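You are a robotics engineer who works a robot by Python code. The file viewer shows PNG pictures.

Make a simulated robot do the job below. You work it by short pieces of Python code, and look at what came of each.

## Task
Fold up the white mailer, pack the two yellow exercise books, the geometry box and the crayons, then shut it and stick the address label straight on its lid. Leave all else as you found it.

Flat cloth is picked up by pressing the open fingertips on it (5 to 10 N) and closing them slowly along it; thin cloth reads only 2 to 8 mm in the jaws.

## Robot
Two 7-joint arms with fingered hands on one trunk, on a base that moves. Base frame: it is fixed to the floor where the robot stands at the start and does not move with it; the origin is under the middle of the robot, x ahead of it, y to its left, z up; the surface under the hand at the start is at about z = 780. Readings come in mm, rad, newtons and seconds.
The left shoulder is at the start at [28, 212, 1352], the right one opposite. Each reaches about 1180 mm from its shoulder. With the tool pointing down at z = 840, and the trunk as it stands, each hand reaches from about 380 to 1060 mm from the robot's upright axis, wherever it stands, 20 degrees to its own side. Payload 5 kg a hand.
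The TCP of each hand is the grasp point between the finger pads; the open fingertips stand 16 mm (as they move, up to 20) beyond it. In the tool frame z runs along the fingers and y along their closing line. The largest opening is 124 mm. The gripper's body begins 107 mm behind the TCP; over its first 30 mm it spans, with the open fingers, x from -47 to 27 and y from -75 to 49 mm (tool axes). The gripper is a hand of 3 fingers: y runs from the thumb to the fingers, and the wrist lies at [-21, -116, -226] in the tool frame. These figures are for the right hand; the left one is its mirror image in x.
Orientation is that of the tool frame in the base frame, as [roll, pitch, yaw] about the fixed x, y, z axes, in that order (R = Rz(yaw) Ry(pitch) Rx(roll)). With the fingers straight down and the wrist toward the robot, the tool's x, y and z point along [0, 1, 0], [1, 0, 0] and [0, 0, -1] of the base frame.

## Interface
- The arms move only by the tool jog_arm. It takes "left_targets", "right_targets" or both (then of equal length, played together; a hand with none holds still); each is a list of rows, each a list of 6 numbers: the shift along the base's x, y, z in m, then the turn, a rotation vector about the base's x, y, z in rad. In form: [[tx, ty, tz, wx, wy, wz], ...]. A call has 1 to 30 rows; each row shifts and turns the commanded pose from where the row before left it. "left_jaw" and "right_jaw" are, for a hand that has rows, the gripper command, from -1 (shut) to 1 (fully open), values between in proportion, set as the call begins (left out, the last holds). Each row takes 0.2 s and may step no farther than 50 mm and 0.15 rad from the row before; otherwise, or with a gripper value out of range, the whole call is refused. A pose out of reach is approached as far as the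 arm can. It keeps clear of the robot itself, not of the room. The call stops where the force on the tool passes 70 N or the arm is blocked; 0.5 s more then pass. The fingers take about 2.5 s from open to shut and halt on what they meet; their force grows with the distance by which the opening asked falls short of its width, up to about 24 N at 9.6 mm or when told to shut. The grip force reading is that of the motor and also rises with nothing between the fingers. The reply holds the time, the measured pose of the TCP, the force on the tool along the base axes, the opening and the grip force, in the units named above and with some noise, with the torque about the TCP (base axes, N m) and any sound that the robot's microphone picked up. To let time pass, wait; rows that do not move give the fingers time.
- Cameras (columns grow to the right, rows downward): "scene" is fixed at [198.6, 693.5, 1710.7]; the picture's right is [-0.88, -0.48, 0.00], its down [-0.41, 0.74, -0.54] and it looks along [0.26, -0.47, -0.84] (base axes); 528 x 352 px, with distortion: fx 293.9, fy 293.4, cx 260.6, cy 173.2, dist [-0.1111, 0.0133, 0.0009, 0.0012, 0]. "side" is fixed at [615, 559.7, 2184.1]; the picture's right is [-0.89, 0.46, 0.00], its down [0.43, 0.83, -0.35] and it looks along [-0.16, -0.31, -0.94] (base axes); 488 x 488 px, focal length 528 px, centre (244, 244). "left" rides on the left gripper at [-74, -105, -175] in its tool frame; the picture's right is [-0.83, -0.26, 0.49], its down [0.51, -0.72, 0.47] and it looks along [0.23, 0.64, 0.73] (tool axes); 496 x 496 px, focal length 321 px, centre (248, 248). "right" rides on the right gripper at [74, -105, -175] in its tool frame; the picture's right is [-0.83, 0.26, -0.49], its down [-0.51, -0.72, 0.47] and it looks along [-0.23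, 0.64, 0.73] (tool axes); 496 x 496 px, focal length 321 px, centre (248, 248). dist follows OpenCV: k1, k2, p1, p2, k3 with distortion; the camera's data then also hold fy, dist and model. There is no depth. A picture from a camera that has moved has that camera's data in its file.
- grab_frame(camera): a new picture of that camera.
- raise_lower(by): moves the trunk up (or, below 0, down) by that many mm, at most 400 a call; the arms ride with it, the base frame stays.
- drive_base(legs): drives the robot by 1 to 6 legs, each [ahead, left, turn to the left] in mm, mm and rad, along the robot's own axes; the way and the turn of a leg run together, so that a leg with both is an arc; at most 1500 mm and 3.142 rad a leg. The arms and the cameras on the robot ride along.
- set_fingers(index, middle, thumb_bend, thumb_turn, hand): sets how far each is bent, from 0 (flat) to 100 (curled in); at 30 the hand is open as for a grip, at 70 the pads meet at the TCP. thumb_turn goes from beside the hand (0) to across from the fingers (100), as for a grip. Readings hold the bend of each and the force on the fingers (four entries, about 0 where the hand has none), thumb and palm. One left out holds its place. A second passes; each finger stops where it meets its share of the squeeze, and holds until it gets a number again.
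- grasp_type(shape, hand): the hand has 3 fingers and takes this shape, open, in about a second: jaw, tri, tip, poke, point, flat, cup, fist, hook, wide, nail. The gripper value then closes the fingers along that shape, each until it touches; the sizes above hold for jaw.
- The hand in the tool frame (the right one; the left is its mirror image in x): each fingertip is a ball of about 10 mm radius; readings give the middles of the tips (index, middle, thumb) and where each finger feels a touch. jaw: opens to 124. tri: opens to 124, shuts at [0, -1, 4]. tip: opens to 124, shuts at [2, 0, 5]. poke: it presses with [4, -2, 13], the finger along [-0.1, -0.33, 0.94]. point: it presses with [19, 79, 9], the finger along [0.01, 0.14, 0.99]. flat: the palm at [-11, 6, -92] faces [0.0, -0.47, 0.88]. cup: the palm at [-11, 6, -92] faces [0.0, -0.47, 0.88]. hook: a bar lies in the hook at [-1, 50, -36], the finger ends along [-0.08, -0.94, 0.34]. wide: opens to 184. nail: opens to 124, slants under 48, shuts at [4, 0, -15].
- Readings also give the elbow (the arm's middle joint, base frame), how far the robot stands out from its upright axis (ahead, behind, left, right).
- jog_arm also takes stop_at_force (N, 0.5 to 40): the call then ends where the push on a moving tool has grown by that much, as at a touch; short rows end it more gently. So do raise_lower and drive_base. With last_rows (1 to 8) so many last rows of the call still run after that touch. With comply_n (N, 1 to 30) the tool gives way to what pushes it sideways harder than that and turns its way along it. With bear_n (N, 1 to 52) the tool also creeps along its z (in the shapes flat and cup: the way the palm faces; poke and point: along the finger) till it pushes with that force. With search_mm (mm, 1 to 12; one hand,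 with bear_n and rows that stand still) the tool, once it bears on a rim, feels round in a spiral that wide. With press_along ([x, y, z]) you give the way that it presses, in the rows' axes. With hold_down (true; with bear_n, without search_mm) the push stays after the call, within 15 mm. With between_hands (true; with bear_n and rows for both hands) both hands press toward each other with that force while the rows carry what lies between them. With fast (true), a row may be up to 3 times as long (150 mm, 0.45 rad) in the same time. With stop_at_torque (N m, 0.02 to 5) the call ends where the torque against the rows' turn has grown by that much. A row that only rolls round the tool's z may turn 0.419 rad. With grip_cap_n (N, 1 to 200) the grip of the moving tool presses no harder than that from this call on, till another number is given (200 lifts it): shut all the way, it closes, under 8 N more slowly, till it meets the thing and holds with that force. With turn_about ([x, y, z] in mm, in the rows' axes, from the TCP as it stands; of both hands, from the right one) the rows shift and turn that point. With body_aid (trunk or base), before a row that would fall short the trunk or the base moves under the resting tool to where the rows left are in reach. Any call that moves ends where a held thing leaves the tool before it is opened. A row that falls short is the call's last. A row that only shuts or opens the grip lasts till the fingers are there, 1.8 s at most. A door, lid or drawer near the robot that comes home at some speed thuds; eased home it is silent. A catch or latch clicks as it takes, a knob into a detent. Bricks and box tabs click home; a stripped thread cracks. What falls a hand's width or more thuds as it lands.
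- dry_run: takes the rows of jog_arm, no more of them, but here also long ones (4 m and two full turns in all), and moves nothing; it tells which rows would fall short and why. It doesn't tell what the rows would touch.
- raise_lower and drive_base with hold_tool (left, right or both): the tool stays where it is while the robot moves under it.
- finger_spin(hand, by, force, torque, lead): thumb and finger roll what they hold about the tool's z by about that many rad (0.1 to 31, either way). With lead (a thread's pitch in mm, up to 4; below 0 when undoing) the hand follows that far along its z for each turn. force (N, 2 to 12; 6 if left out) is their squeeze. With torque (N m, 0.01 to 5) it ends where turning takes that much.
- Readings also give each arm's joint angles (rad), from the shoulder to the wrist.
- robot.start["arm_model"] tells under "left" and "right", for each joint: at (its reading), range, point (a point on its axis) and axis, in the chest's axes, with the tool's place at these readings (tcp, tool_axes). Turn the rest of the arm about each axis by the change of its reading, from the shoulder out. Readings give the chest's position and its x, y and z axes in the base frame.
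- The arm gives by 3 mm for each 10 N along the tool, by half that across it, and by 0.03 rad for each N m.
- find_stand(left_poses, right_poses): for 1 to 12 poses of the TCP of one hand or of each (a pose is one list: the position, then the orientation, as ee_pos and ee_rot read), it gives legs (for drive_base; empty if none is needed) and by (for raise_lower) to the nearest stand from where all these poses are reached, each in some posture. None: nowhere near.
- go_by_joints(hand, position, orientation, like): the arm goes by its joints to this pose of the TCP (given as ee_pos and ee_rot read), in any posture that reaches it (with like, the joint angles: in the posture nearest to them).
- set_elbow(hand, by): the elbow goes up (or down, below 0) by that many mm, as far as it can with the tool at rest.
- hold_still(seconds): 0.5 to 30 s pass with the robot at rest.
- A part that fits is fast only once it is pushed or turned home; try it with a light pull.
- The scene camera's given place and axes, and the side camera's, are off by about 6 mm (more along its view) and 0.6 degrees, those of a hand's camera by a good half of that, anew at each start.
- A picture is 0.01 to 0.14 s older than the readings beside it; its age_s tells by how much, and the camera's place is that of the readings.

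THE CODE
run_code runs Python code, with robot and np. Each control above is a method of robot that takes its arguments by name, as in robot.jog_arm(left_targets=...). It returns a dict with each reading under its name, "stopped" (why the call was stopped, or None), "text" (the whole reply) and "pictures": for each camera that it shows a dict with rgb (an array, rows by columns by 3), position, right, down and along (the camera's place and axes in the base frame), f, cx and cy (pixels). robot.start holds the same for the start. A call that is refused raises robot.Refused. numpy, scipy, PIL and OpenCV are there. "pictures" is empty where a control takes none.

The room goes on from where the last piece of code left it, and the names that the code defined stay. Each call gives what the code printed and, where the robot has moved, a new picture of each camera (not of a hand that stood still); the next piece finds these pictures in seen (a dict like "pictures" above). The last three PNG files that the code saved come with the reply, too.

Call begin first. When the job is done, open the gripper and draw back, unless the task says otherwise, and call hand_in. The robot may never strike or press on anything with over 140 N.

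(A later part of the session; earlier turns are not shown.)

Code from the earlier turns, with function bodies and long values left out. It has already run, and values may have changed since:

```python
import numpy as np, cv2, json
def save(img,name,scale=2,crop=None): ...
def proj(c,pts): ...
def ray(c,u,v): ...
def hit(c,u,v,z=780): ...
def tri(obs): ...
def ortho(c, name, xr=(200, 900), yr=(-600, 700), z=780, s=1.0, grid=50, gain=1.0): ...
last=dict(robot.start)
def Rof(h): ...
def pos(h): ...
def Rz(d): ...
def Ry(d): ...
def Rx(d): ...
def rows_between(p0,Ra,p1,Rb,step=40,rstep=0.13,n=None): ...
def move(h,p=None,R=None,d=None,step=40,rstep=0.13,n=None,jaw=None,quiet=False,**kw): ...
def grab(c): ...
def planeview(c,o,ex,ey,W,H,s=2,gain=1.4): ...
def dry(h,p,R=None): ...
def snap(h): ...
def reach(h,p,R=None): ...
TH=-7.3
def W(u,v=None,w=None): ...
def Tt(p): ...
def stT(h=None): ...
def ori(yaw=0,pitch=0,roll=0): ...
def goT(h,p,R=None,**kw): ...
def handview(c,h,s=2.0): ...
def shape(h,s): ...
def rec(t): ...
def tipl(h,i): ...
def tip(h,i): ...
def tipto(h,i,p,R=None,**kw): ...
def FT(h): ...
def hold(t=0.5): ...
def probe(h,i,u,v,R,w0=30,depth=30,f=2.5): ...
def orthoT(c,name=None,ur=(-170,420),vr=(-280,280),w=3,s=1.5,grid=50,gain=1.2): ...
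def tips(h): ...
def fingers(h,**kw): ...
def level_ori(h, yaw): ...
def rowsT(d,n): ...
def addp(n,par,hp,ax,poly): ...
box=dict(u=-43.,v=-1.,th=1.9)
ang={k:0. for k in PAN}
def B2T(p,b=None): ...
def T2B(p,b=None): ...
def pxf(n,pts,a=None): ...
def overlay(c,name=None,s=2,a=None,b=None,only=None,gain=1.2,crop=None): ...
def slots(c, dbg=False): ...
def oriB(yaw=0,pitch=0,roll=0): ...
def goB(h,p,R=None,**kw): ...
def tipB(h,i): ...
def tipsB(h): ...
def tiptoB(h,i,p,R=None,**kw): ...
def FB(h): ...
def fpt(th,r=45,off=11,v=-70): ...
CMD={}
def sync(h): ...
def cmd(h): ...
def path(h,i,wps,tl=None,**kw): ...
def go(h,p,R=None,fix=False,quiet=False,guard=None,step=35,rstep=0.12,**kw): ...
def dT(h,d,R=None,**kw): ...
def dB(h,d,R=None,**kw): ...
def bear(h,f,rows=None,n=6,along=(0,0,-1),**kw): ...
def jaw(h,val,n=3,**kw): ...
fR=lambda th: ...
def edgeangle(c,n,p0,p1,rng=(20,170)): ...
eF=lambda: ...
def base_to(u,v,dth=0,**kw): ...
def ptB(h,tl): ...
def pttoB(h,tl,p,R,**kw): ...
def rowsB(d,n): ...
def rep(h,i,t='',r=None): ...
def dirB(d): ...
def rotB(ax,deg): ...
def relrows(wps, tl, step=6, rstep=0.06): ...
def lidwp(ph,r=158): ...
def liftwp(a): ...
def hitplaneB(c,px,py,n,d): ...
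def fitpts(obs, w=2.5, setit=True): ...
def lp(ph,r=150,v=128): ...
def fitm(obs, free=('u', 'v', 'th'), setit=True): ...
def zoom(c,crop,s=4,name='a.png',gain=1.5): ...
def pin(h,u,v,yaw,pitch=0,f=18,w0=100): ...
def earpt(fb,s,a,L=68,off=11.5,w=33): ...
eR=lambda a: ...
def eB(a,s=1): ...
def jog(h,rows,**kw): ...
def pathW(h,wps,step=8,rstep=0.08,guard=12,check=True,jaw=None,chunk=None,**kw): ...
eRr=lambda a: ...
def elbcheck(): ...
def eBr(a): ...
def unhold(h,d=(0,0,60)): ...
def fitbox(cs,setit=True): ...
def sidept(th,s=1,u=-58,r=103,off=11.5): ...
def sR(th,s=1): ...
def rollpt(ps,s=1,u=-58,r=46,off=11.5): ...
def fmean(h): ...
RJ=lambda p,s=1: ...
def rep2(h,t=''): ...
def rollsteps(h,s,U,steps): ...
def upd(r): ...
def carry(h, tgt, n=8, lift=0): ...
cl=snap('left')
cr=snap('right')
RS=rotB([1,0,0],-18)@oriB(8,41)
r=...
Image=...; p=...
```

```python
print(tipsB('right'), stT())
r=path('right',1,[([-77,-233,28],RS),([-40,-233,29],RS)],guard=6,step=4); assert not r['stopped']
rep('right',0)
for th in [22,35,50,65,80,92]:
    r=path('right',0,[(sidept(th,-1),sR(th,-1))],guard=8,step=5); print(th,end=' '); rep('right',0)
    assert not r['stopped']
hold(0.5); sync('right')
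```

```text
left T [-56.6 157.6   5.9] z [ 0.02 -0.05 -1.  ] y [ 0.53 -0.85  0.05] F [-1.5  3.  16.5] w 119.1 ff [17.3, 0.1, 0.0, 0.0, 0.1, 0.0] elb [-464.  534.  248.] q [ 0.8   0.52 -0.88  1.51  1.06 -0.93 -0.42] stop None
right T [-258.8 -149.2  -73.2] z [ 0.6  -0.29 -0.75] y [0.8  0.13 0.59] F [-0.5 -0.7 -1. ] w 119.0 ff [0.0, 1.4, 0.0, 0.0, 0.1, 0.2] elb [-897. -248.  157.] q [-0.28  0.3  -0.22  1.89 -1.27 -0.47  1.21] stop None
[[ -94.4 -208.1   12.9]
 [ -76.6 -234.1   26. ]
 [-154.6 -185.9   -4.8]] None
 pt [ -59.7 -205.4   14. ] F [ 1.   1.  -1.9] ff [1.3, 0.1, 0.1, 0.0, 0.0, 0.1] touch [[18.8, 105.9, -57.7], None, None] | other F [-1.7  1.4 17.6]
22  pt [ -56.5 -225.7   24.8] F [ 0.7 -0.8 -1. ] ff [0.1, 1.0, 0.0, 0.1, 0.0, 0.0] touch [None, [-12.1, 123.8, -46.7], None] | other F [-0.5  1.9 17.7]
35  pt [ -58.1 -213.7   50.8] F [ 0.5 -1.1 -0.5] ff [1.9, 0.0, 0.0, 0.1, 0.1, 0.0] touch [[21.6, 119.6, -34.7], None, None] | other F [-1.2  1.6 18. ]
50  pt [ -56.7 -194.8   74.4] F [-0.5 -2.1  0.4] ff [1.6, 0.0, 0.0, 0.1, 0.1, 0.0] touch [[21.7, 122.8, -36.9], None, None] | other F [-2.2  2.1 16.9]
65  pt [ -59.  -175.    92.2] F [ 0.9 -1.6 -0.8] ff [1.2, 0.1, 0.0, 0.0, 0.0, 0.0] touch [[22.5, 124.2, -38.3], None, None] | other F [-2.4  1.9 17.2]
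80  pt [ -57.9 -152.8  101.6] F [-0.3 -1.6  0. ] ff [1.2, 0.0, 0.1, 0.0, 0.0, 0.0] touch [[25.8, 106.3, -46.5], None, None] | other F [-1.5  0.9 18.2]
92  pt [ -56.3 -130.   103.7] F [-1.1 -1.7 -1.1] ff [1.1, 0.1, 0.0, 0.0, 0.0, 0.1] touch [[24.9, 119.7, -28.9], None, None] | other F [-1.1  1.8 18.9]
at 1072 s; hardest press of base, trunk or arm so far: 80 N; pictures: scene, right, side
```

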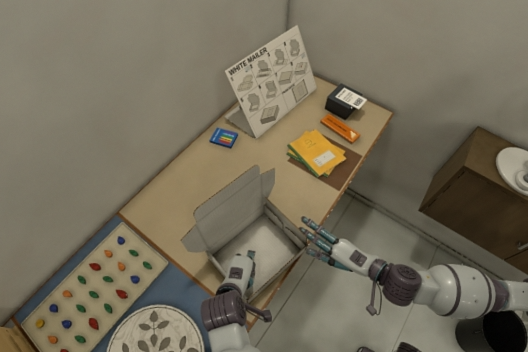

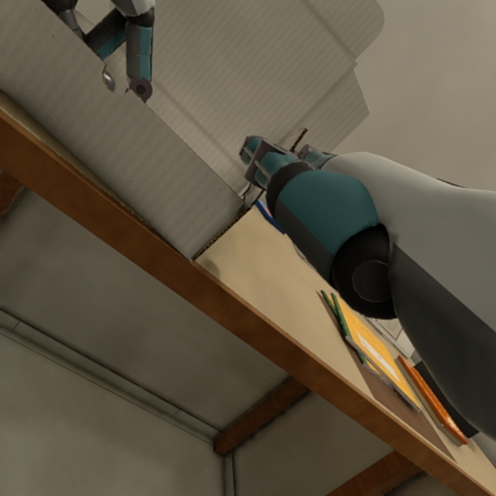

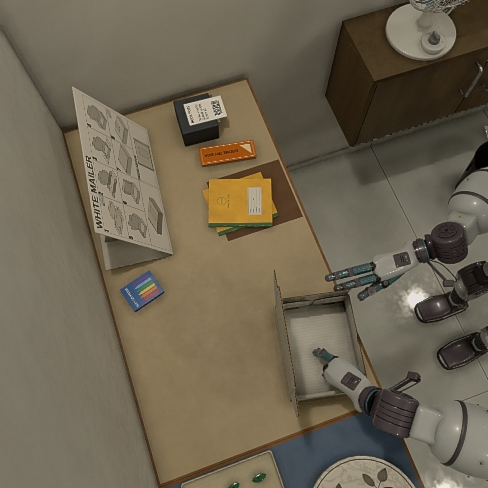

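```python
for ps in [15,30,45,60,75,88,100]:
    r=path('right',0,[(rollpt(ps,-1),sR(90+ps,-1))],guard=9,step=4); print(ps,end=' '); rep('right',0)
    assert not r['stopped']
hold(0.5)
save(grab('left'),'a.png',2)
```

```text
15  pt [ -57.6 -121.6  112.4] F [ 0.9 -1.7 -0.1] ff [1.7, 0.0, 0.1, 0.0, 0.0, 0.0] touch [[23.1, 118.3, -28.7], None, None] | other F [ 0.3  1.6 18.7]
30  pt [ -57.4 -105.4  111.2] F [ 0.2 -3.9  0.3] ff [2.9, 0.0, 0.1, 0.0, 0.0, 0.0] touch [[22.8, 118.3, -27.8], None, None] | other F [-0.6  1.5 17.1]
45  pt [-56.9 -96.5 106.1] F [ 1.8 -4.5  1. ] ff [3.6, 0.0, 0.0, 0.0, 0.1, 0.0] touch [[20.5, 116.2, -25.9], None, None] | other F [-2.3  2.6 18.5]
60  pt [-59.3 -83.6 100.1] F [-1.4 -3.6  1.5] ff [3.2, 0.0, 0.0, 0.0, 0.0, 0.0] touch [[21.0, 116.7, -25.3], None, None] | other F [-1.5  1.2 18.5]
75  pt [-59.4 -76.5  86.9] F [ 0.  -1.2  3.1] ff [3.2, 0.0, 0.0, 0.1, 0.0, 0.0] touch [[18.3, 113.7, -20.8], None, None] | other F [-1.4  1.7 16.8]
88  pt [-58.4 -71.6  89.2] F [ 0.1 -1.6  0.3] ff [1.5, 0.1, 0.0, 0.1, 0.1, 0.0] touch [[17.9, 118.3, -27.6], None, None] | other F [-1.   1.3 17.7]
100  pt [-60.  -68.1  63.7] F [ 1.7 -0.6  4.4] ff [0.9, 3.7, 0.0, 0.1, 0.0, 0.0] touch [[13.9, 113.0, -21.4], [-16.5, 128.7, -20.9], None] | other F [-1.3  1.3 18.5]
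at 1082 s; hardest press of base, trunk or arm so far: 80 N; pictures: scene, right, side, a.png
```

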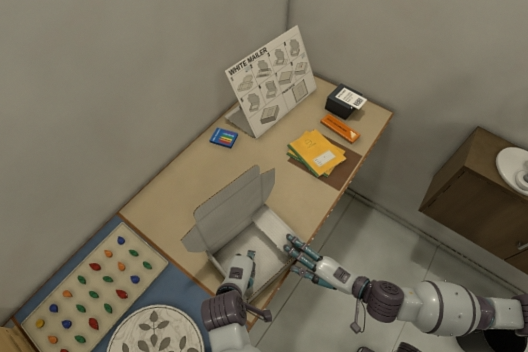

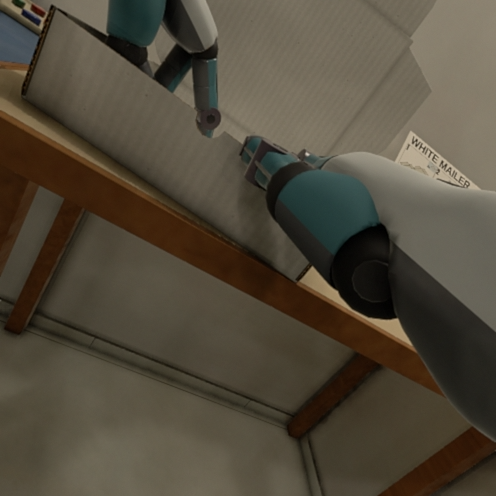

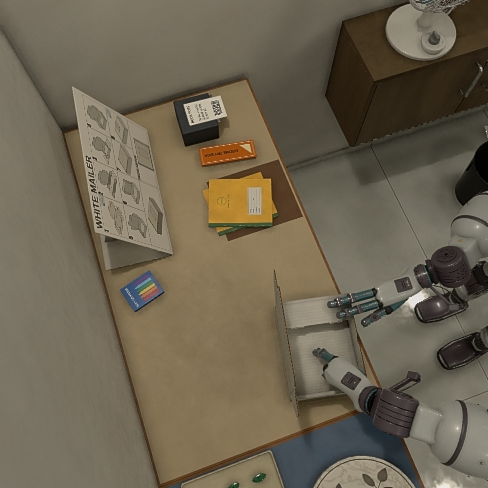

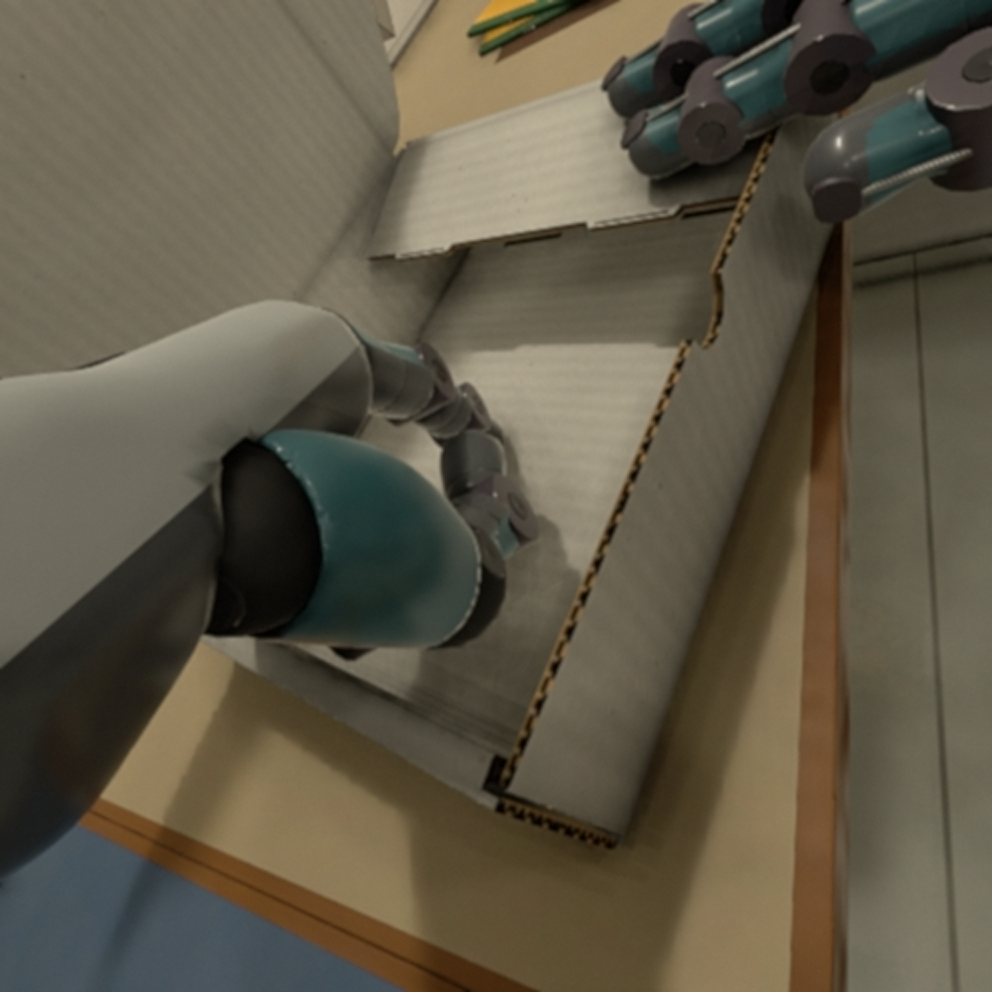

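```python
sync('right')
wps=[(rollpt(ps,-1),sR(90+ps,-1)) for ps in [90,75,60,45,30,15]]+[(sidept(th,-1),sR(th,-1)) for th in [85,70,55]]
r=path('right',0,wps,guard=9,step=6); rep('right',0); assert not r['stopped']
r=dB('right',[-70,0,0],guard=8); assert not r['stopped']
stT()
save(grab('left'),'a.png',2)
```

```text
pt [ -56.3 -189.5   71.7] F [-0.3  0.3  0.3] ff [0.1, 0.0, 0.0, 0.0, 0.1, 0.0] touch None | other F [-0.   2.  17.9]
right T [-291.9 -123.    -8.4] z [ 0.53 -0.29 -0.79] y [0.84 0.11 0.52] F [ 1.2 -0.8 -0.6] w 118.5 ff [0.0, 0.0, 0.0, 0.0, 0.1, 0.0] elb [-906. -280.  178.] q [-0.32  0.38 -0.31  2.12 -0.96 -0.68  0.92] stop None
left T [-55.7 157.1   6. ] z [ 0.02 -0.05 -1.  ] y [ 0.53 -0.84  0.05] F [-0.2  0.4 18.5] w 0.0 ff [18.5, 0.0, 0.0, 0.1, 0.1, 0.0] elb [-465.  530.  247.] q [ 0.8   0.52 -0.88  1.51  1.06 -0.92 -0.42] stop None
right T [-291.9 -123.    -8.4] z [ 0.53 -0.29 -0.79] y [0.84 0.11 0.52] F [ 1.2 -0.8 -0.6] w 118.5 ff [0.0, 0.0, 0.0, 0.0, 0.1, 0.0] elb [-906. -280.  178.] q [-0.32  0.38 -0.31  2.12 -0.96 -0.68  0.92] stop None
at 1096 s; hardest press of base, trunk or arm so far: 80 N; pictures: scene, right, left, side, a.png
```

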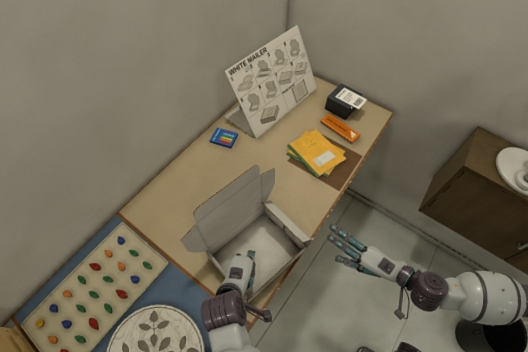

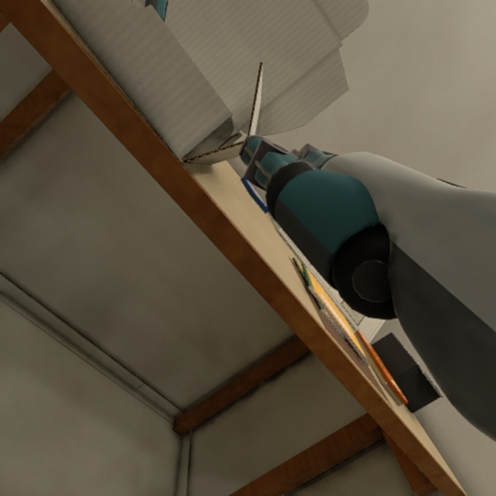

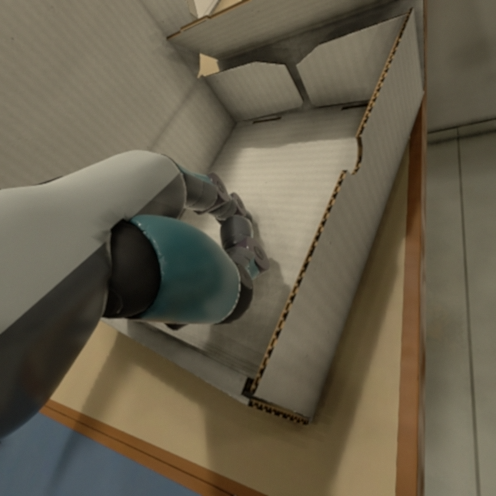

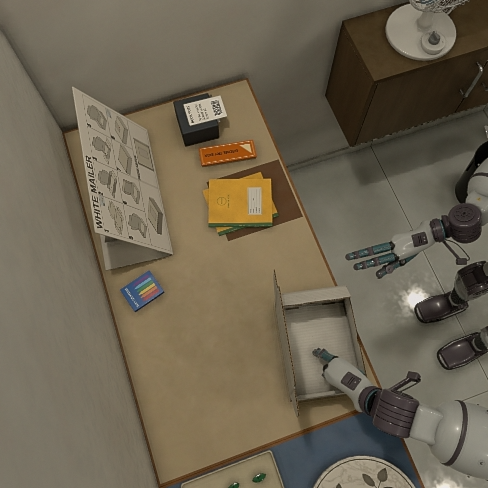

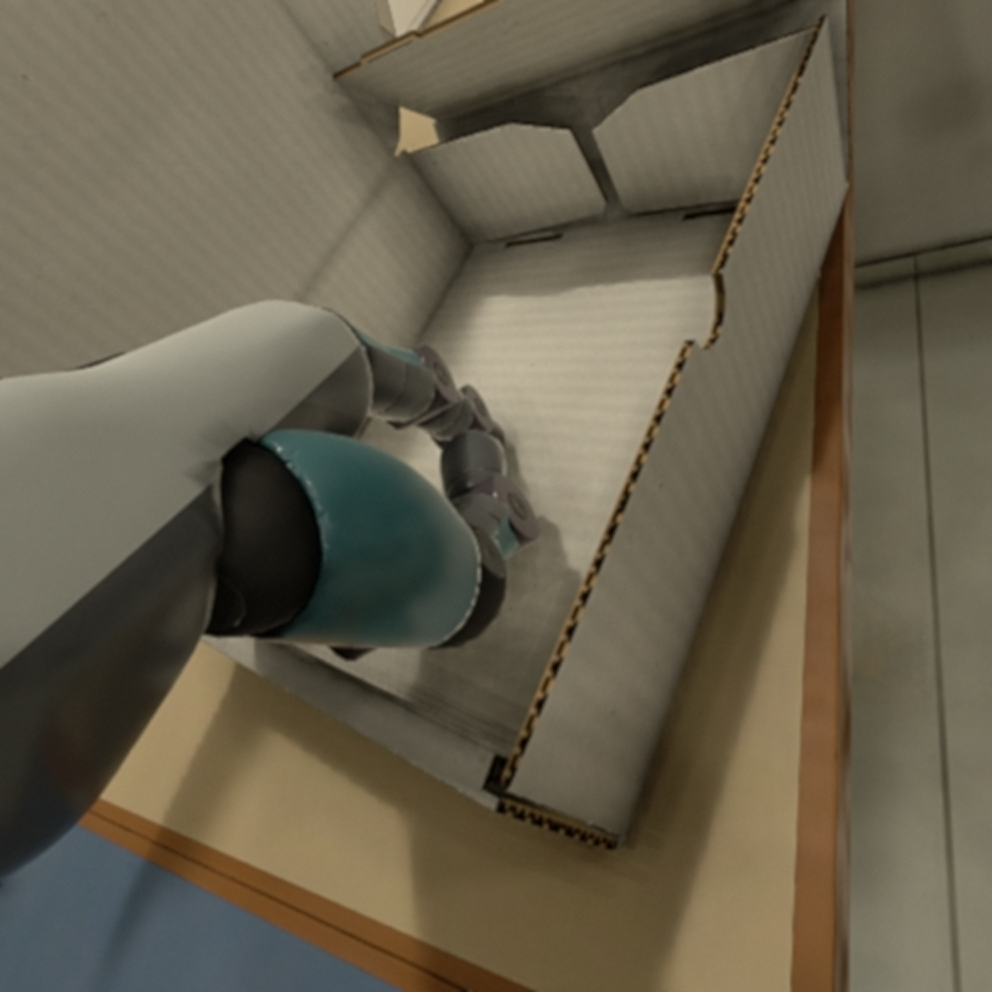

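```python
r=dT('right',[0,0,110],guard=8); assert not r['stopped']
shape('right','jaw'); hold(2.0); sync('right')
jaw('right',-0.27,n=8); hold(0.5); sync('right')
stT()
R=RJ(16,-1); tl=fmean('right'); print(tl)
p=W(B2T([-10,-200,170]))-R@tl
print(dry('right',p,R))
```

```text
right T [-293.7 -121.4  103.1] z [ 0.53 -0.29 -0.79] y [0.84 0.11 0.52] F [ 0.1  0.3 -0.6] w 118.5 ff [0.1, 0.0, 0.0, 0.0, 0.0, 0.0] elb [-886. -320.  184.] q [-0.3   0.47 -0.32  2.37 -0.74 -0.89  0.72] stop None
left T [-55.5 157.2   5.7] z [ 0.02 -0.05 -1.  ] y [ 0.53 -0.85  0.05] F [-0.1  0.4 17.6] w 119.0 ff [17.5, 0.0, 0.0, 0.0, 0.0, 0.1] elb [-464.  532.  248.] q [ 0.8   0.52 -0.88  1.51  1.06 -0.93 -0.42] stop None
right T [-293.5 -121.5  103. ] z [ 0.53 -0.29 -0.79] y [0.84 0.11 0.52] F [ 0.2  0.  -0.1] w 45.3 ff [0.0, 0.0, 0.1, 0.1, 0.0, 0.0] elb [-886. -320.  184.] q [-0.3   0.47 -0.32  2.37 -0.74 -0.89  0.72] stop None
[-3.75 32.1   4.45]
every row is in reach
right fingertips at the last pose, as now bent (base frame): [[256.0, 267.0, 948.0], [279.0, 259.0, 948.0], [241.0, 205.0, 930.0]]
at 1110 s; hardest press of base, trunk or arm so far: 80 N; pictures: scene, right, left, side
```

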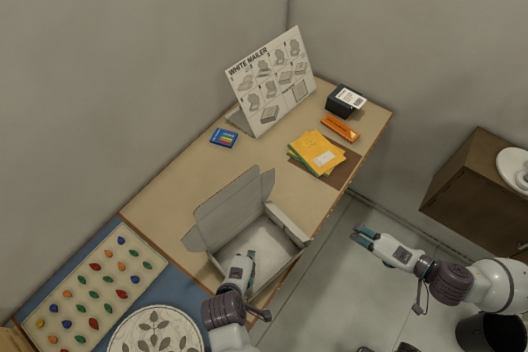

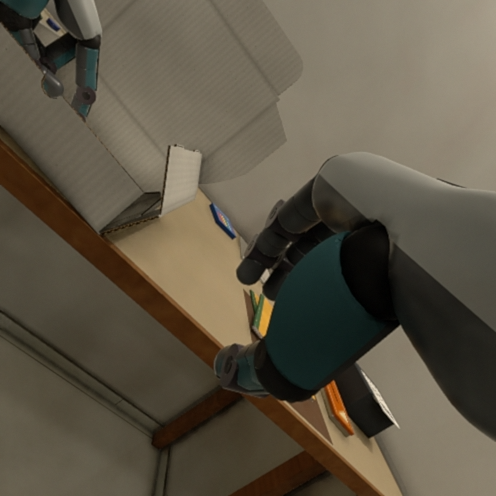

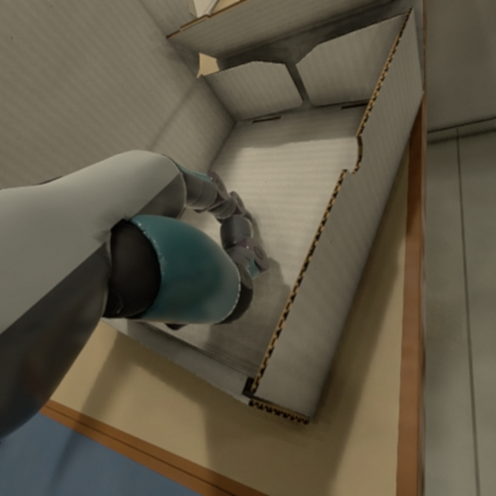

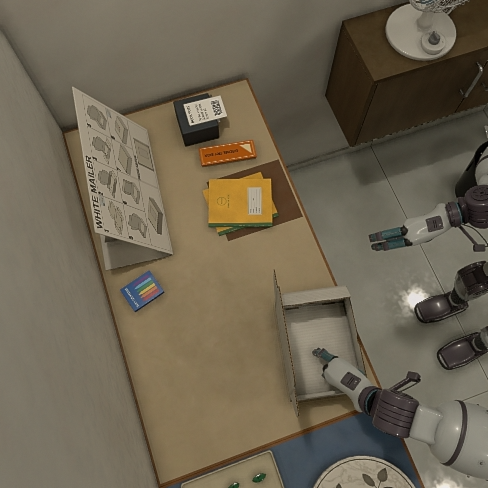

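```python
pm=W(B2T([-90,-230,190]))
r=go('right',pm,oriB(50,20),guard=10); assert not r['stopped']
r=go('right',p,R,guard=10); assert not r['stopped']
rep2('right')
```

```text
7, 31.8, 4.6], [-16.2, 32.4, 4.3], [0.2, -33.4, 3.8]]
right_joint angles: [0.202, 1.15, -0.438, 2.262, 0.52, -0.6, 0.49]
right_elbow: [-361.9, -77.3, 1155.5]
right joints allow a turn about the tool's z of: [2.618, -0.349]
the right forearm leant on something, up to 6 N
trunk travel left (down, up): [-547.0, 16.0]
robot x, y, heading: [-342.9, 565.4, -0.118]
stands out: [736.0, 260.0, 524.0, 737.0]
chest position: [-346.0, 567.6, 1367.8]
chest axes: [[0.9767, -0.1113, -0.1835], [0.1132, 0.9936, -0.0005], [0.1824, -0.0203, 0.983]]
hardest press of base, trunk or arm so far: 80 N
stops so far: 4
Traceback (most recent call last):
  File "code97", line 2, in <module>
    r=go('right',pm,oriB(50,20),guard=10); assert not r['stopped']
  File "code27", line 47, in go
    r=pathW(h,[(np.asarray(p,float),R)],step=step,rstep=rstep,guard=guard,**kw)
  File "code67", line 30, in pathW
    r=jog(h,ch,**a)
  File "code63", line 5, in jog
    if 'leant' in r['text'] or (r['stopped'] and 'blocked' in r['stopped']): raise RuntimeError('ARM CONTACT: '+str(r['stopped']))
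                                                                             ^^^^^^^^^^^^^^^^^^^^^^^^^^^^^^^^^^^^^^^^^^^^^^^^^^^^^
RuntimeError: ARM CONTACT: None
at 1116 s; hardest press of base, trunk or arm so far: 80 N; pictures: scene, right, side
```

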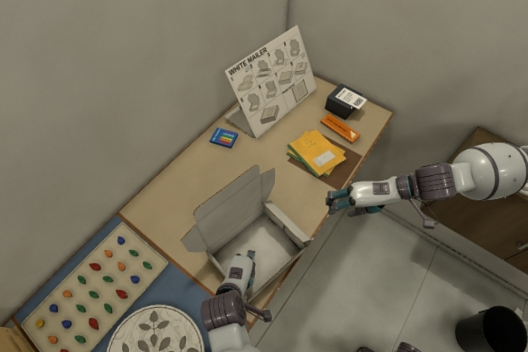

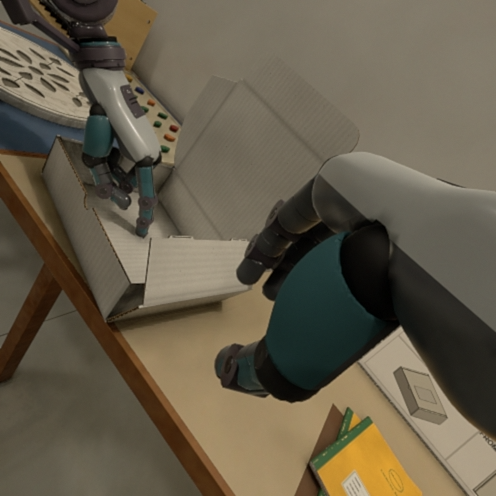

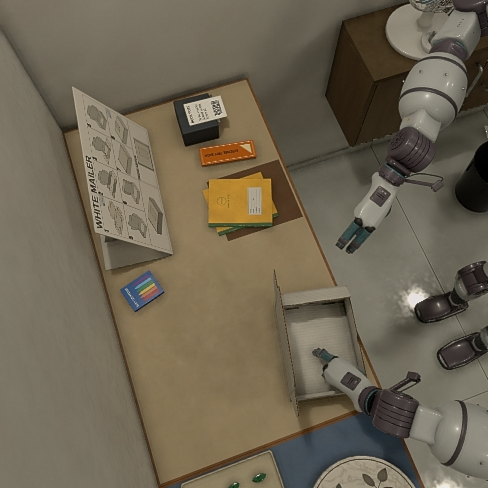

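```python
r=robot.hold_still(seconds=0.5); upd(r)
print([l for l in r['text'].split('\n') if 'lean' in l or 'heard' in l or 'hardest' in l])
stT()
c=grab('side'); zoom(c,(330,0,488,160),5,'a.png',1.3)
c=grab('scene'); zoom(c,(380,100,528,300),5,'b.png',1.3)
```

```text
['the right forearm leant on something, up to 5 N', 'hardest press of base, trunk or arm so far: 80 N']
left T [-55.4 157.2   5.9] z [ 0.02 -0.05 -1.  ] y [ 0.53 -0.85  0.05] F [-0.8  0.8 18. ] w 0.0 ff [17.8, 0.0, 0.0, 0.0, 0.0, 0.1] elb [-464.  531.  250.] q [ 0.8   0.52 -0.88  1.51  1.06 -0.93 -0.42] stop None
right T [-197.2 -131.1  175.8] z [ 0.34  0.14 -0.93] y [0.79 0.5  0.36] F [0.7 0.1 0.3] w 45.3 ff [0.0, 0.0, 0.0, 0.1, 0.0, 0.0] elb [-677. -540.  376.] q [ 0.2   1.15 -0.44  2.26  0.52 -0.6   0.49] stop None
at 1117 s; hardest press of base, trunk or arm so far: 80 N; pictures: scene, left, side, a.png, b.png
```

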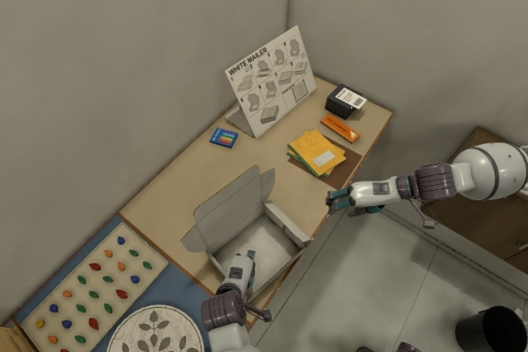

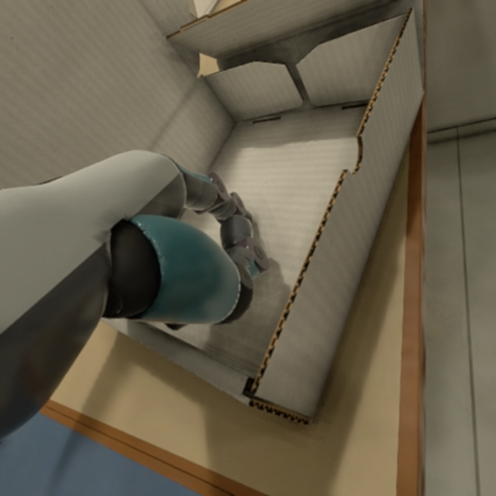

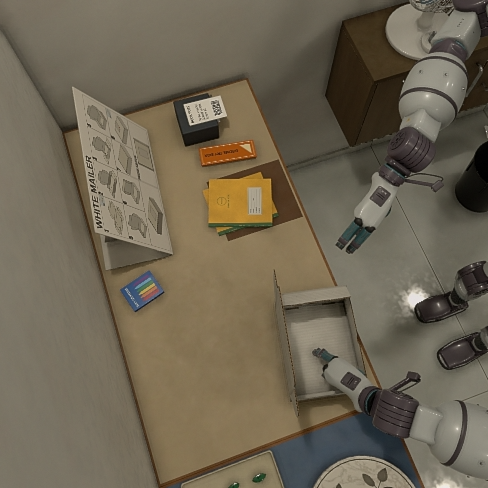

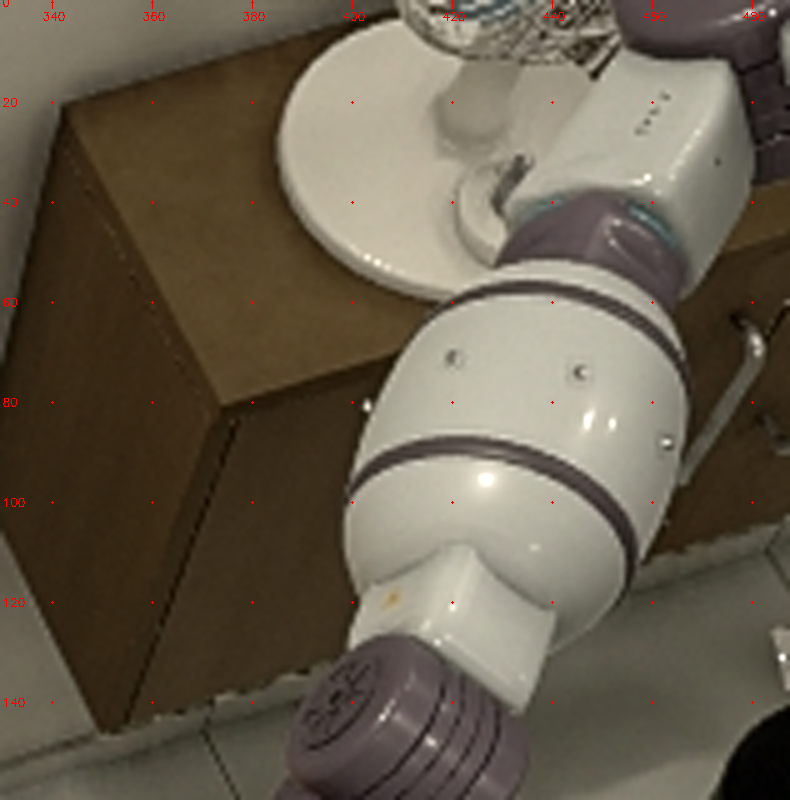

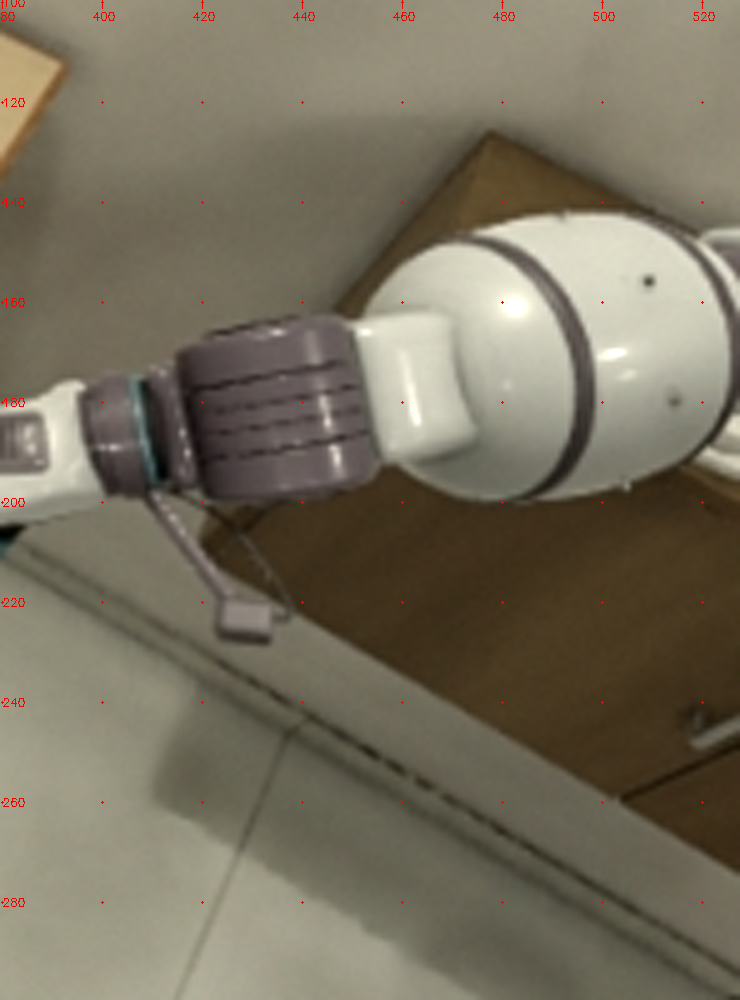

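```python
r=robot.drive_base(legs=[[0,120,0]],hold_tool='left'); upd(r)
print(r['stopped'],[l for l in r['text'].split('\n') if 'lean' in l or 'heard' in l or 'hardest' in l])
r=robot.hold_still(seconds=0.8); upd(r)
print([l for l in r['text'].split('\n') if 'lean' in l or 'heard' in l or 'hardest' in l])
CMD.clear(); stT()
x,y,th=last['robot x, y, heading']; print(Tt([x,y,780]),np.degrees(th)-TH)
c=grab('side'); zoom(c,(330,0,488,160),5,'a.png',1.3)
```

```text
None ['hardest press of base, trunk or arm so far: 80 N']
['hardest press of base, trunk or arm so far: 80 N']
left T [-55.9 157.3   5.8] z [ 0.02 -0.05 -1.  ] y [ 0.53 -0.84  0.05] F [ 0.8 -0.2 18.7] w 0.0 ff [18.1, 0.1, 0.1, 0.0, 0.0, 0.1] elb [-435.  570.  229.] q [ 0.83  0.34 -0.94  1.44  0.89 -0.94 -0.29] stop None
right T [-198.8  -12.5  176.6] z [ 0.34  0.14 -0.93] y [0.79 0.5  0.36] F [-0.1  0.3  1. ] w 45.3 ff [0.0, 0.0, 0.0, 0.0, 0.1, 0.1] elb [-677. -420.  375.] q [ 0.2   1.15 -0.44  2.26  0.52 -0.6   0.49] stop None
[-742.20299157  219.47120382    0.        ] 0.8828726945347798
at 1121 s; hardest press of base, trunk or arm so far: 80 N; pictures: scene, right, side, a.png
```

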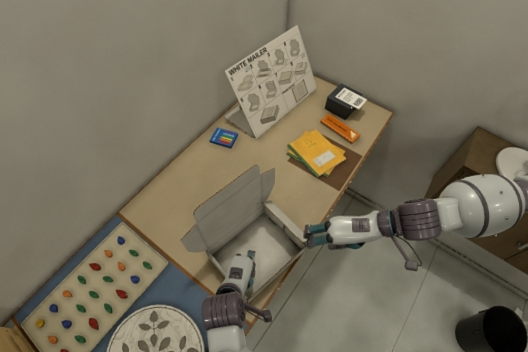

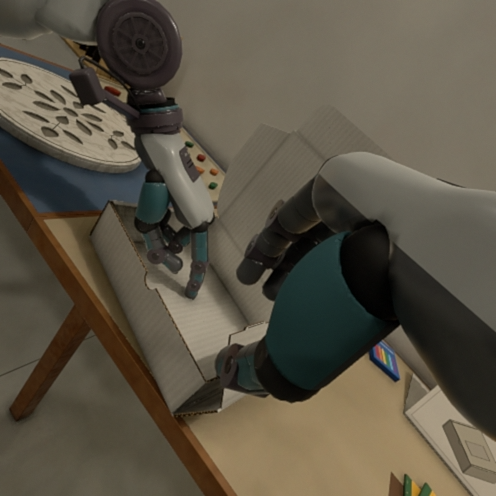

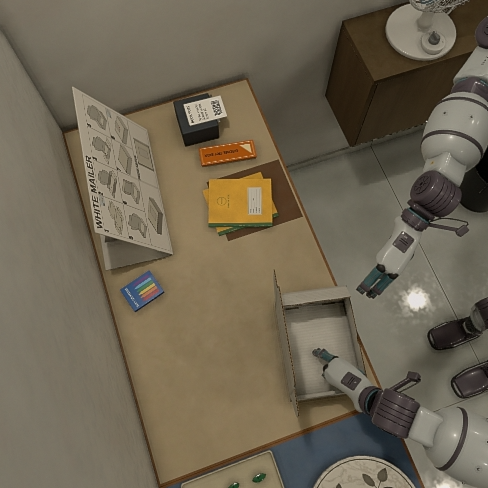

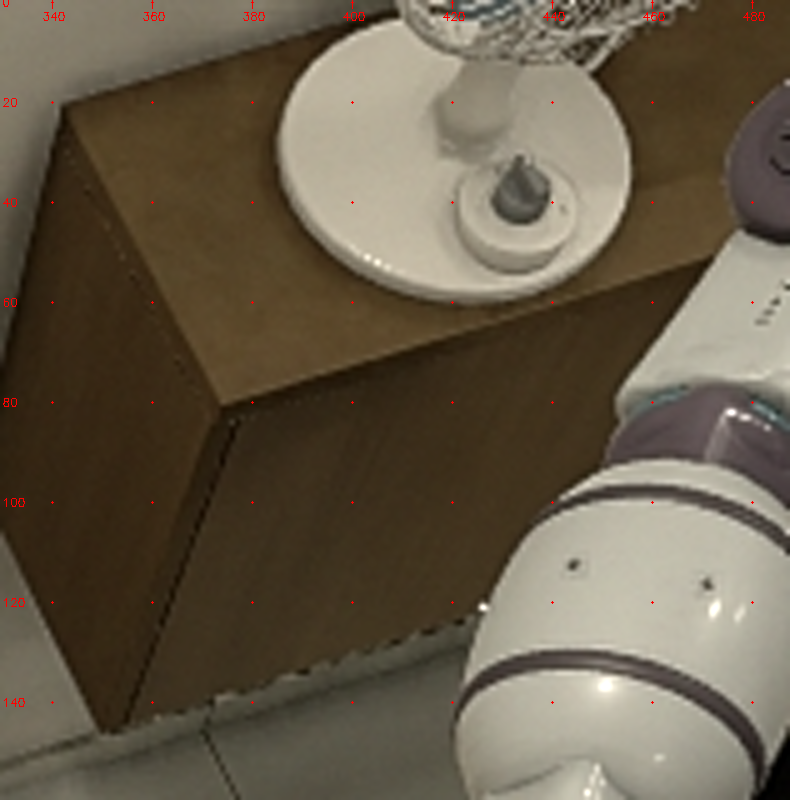

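```python
def elbcheck():
    e=Tt(last['right_elbow'])
    if (e[0]<-370 and (e[1]<-490 or (e[1]<-455 and e[2]<260))) or e[1]<-690: raise RuntimeError('right elbow near cabinet/wall %s'%e.round(0))
    for h in('left','right'):
        e=Tt(last[h+'_elbow'])
        if e[0]>-250 and e[2]<100: raise RuntimeError(h+' elbow near table %s'%e.round(0))
R=RJ(16,-1); tl=fmean('right')
p=W(B2T([-10,-190,170]))-R@tl
print(dry('right',p,R))
r=go('right',p,R,guard=10,chunk=40); assert not r['stopped']
rep2('right')
```

```text
every row is in reach
right fingertips at the last pose, as now bent (base frame): [[258.0, 278.0, 948.0], [281.0, 270.0, 948.0], [244.0, 215.0, 931.0]]
right T [-105.9 -141.8  165.6] z [ 0.06  0.26 -0.96] y [0.22 0.94 0.27] F [-0.5  0.4  1. ] w 45.3 ff [0.0, 0.0, 0.1, 0.1, 0.0, 0.0] elb [-555. -393.  390.] q [ 0.76  1.07 -0.67  1.51  2.04 -1.15 -1.31] stop None
 fing [ -10.5 -189.6  170. ] thumb [ -14.7 -252.9  152.9] F [-0.5  0.3  1. ] w 45.3 ff [0.0, 0.0, 0.1, 0.1, 0.0, 0.0] | other F [ 0.9 -1.  18.9]
at 1131 s; hardest press of base, trunk or arm so far: 80 N; pictures: scene, right, side
```

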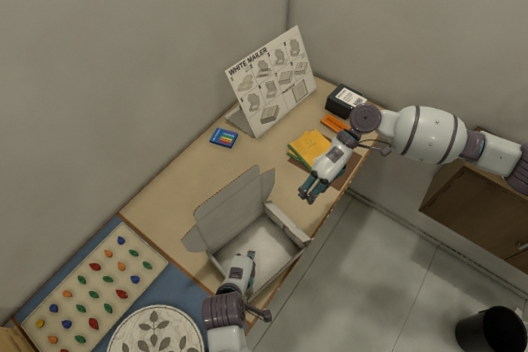

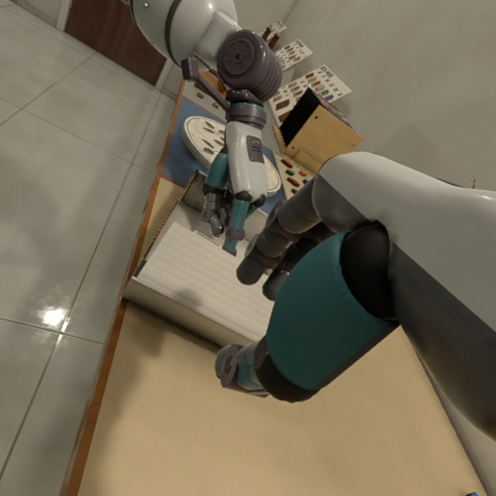

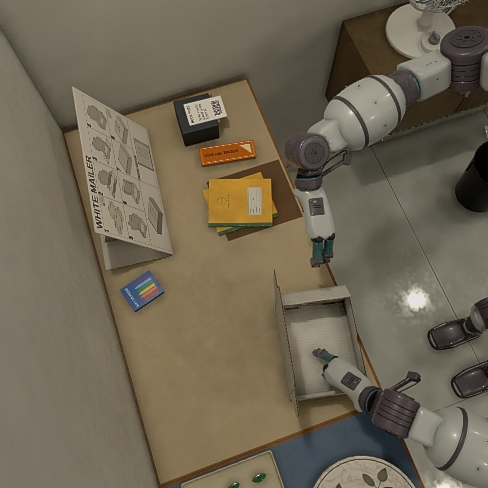

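```python
sync('left'); r=bear('left',18,n=4,hold_down=True); print(tipB('left',0),FB('left'))
ang.update(oR=63,sR=31,iR=31)
overlay(grab('left'),'a.png',2,only=['F','B','eFR','eBR','oR','iR','base'])
overlay(grab('right'),'b.png',2,only=['F','B','oR','iR','base'])
```

```text
[ 9.19405209 13.35521328 10.4395308 ] [ 1.34391991 -0.46247082 17.2       ]
at 1133 s; hardest press of base, trunk or arm so far: 80 N; pictures: scene, left, side, a.png, b.png
```

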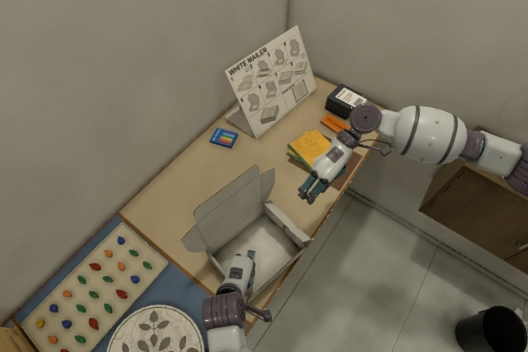

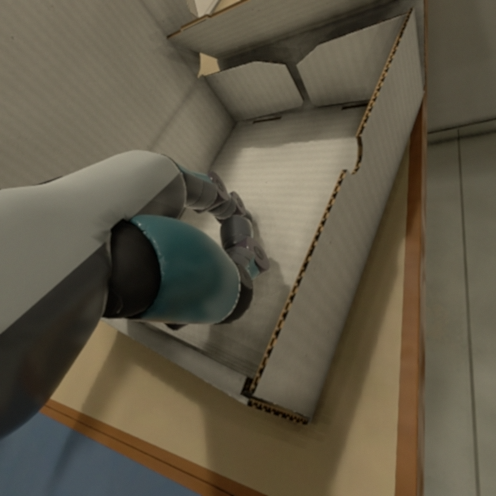

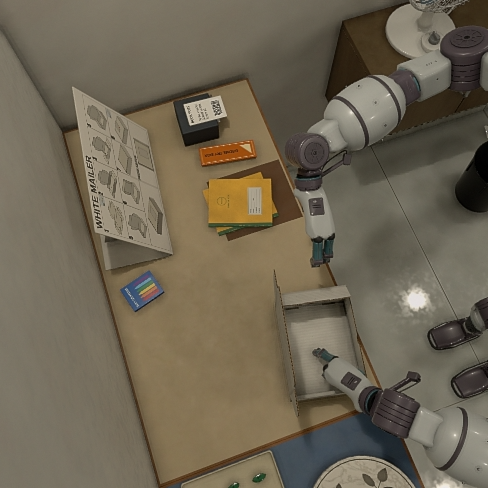

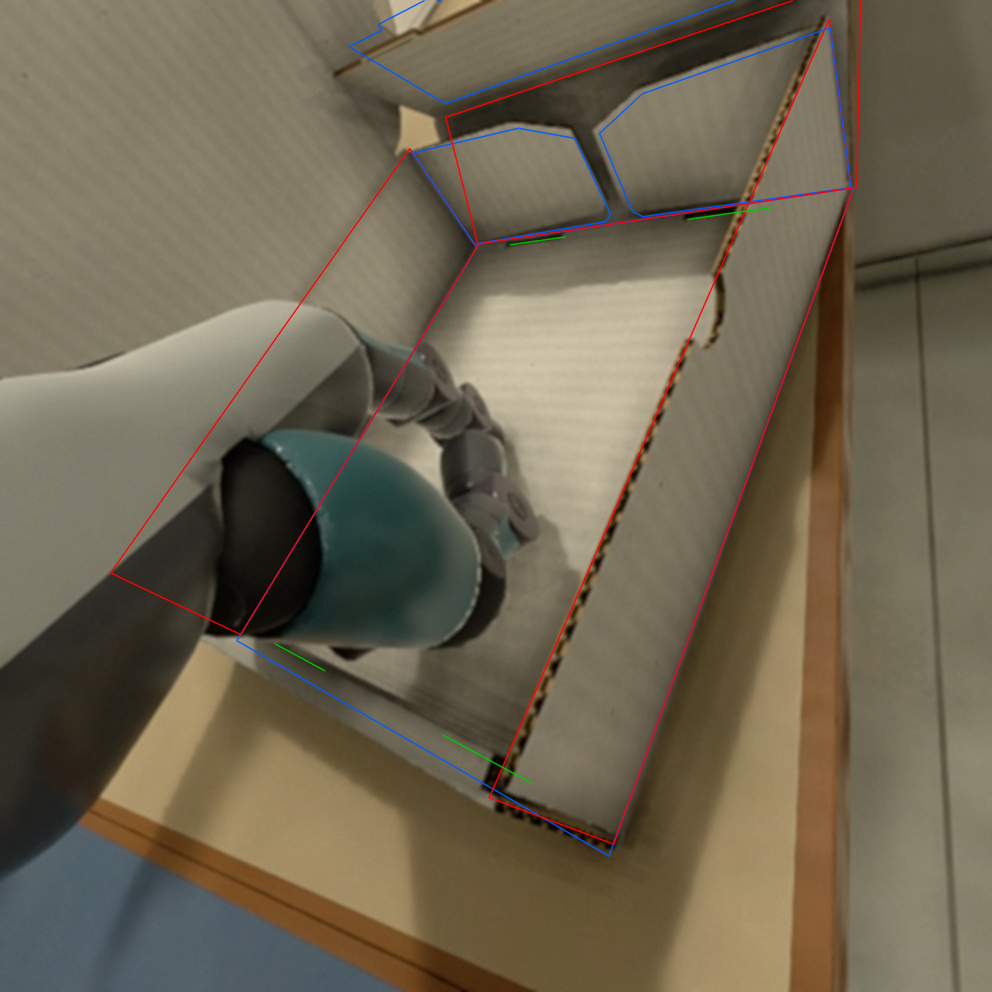

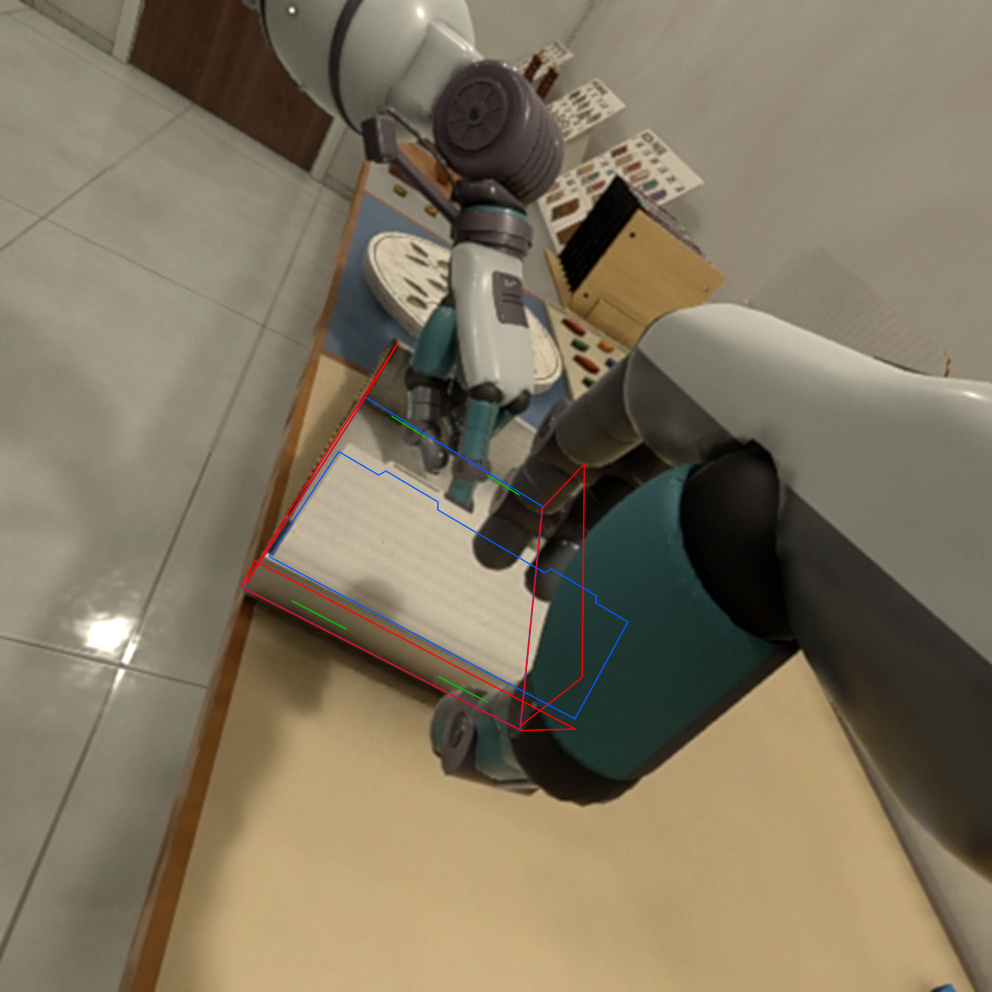

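```python
U=-10; R=RJ(16,-1); tl=fmean('right')
for v,w in [(165,135),(148,113),(133,109),(115,108),(98,105),(83,98)]:
    r=path('right',None,[([U,-v,w],R)],tl=tl,guard=9,step=4); rep2('right',(v,w)); assert not r['stopped']
for ps in [72,82,92,102]:
    r=path('right',None,[(rollpt(ps,-1,u=U,r=44),R)],tl=tl,guard=10,step=4); rep2('right',ps); assert not r['stopped']
hold(0.5); stT('right')
save(grab('left'),'a.png',2)
```

```text
(165, 135) fing [  -9.7 -164.9  133.8] thumb [ -13.9 -228.1  116.7] F [-0.2  0.2 -0.6] w 45.3 ff [0.0, 0.0, 0.0, 0.0, 0.1, 0.1] | other F [-0.3 -1.1 18.6]
(148, 113) fing [  -9.4 -146.6  113.1] thumb [ -13.6 -209.8   96. ] F [ 0.2 -0.  -1.3] w 45.3 ff [0.1, 0.0, 0.0, 0.0, 0.0, 0.1] | other F [ 1.1 -1.2 18.8]
(133, 109) fing [ -10.6 -131.1  107.8] thumb [ -14.7 -194.3   90.7] F [0.5 0.5 0.7] w 45.3 ff [0.0, 0.1, 0.0, 0.0, 0.0, 0.1] | other F [ 0.6 -0.6 18.1]
(115, 108) fing [  -9.5 -115.9  107.1] thumb [ -13.7 -179.1   90. ] F [-1.  -0.4 -0.1] w 45.3 ff [0.3, 0.0, 0.1, 0.0, 0.1, 0.0] | other F [ 0.8 -0.5 17.2]
(98, 105) fing [-10.8 -97.4 104.9] thumb [ -15.3 -161.    87.6] F [ 0.6 -0.4  0.1] w 46.0 ff [0.3, 0.0, 0.0, 0.0, 0.0, 0.1] | other F [ 0.2 -0.2 18.2]
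(83, 98) fing [-10.5 -83.3  97.3] thumb [ -15.1 -146.8   80.4] F [-0.7  0.3  1.6] w 45.1 ff [0.9, 0.0, 0.0, 0.1, 0.1, 0.1] | other F [ 0.9 -1.  18. ]
72 fing [-10.7 -77.9  88.9] thumb [ -15.2 -141.3   71.3] F [0.  0.2 0.7] w 46.2 ff [0.0, 1.1, 0.0, 0.0, 0.0, 0.0] | other F [ 0.9 -0.6 17.5]
82 fing [-10.4 -72.7  81.7] thumb [ -15.3 -136.4   64.9] F [ 0.2 -0.2  1.6] w 45.4 ff [0.5, 0.8, 0.0, 0.1, 0.0, 0.1] | other F [ 1.  -0.4 18.2]
92 fing [-10.4 -71.2  73.6] thumb [ -14.3 -134.5   57.4] F [-0.3 -1.2  2.4] w 44.6 ff [0.0, 1.8, 0.0, 0.1, 0.1, 0.1] | other F [-0.6 -0.  17.9]
102 fing [-10.7 -70.3  66. ] thumb [ -15.3 -133.9   49.6] F [ 0.8 -1.5  2.7] w 45.7 ff [0.0, 2.0, 0.0, 0.0, 0.2, 0.1] | other F [ 0.5 -0.7 17.4]
right T [-79.6 -25.9  62.3] z [ 0.06  0.27 -0.96] y [0.22 0.94 0.27] F [ 0.1 -0.2  2.2] w 44.7 ff [0.1, 2.0, 0.1, 0.0, 0.3, 0.2] elb [-515. -333.  319.] q [ 0.77  0.86 -0.78  1.44  1.88 -1.01 -1.28] stop None
at 1148 s; hardest press of base, trunk or arm so far: 80 N; pictures: scene, right, side, a.png
```

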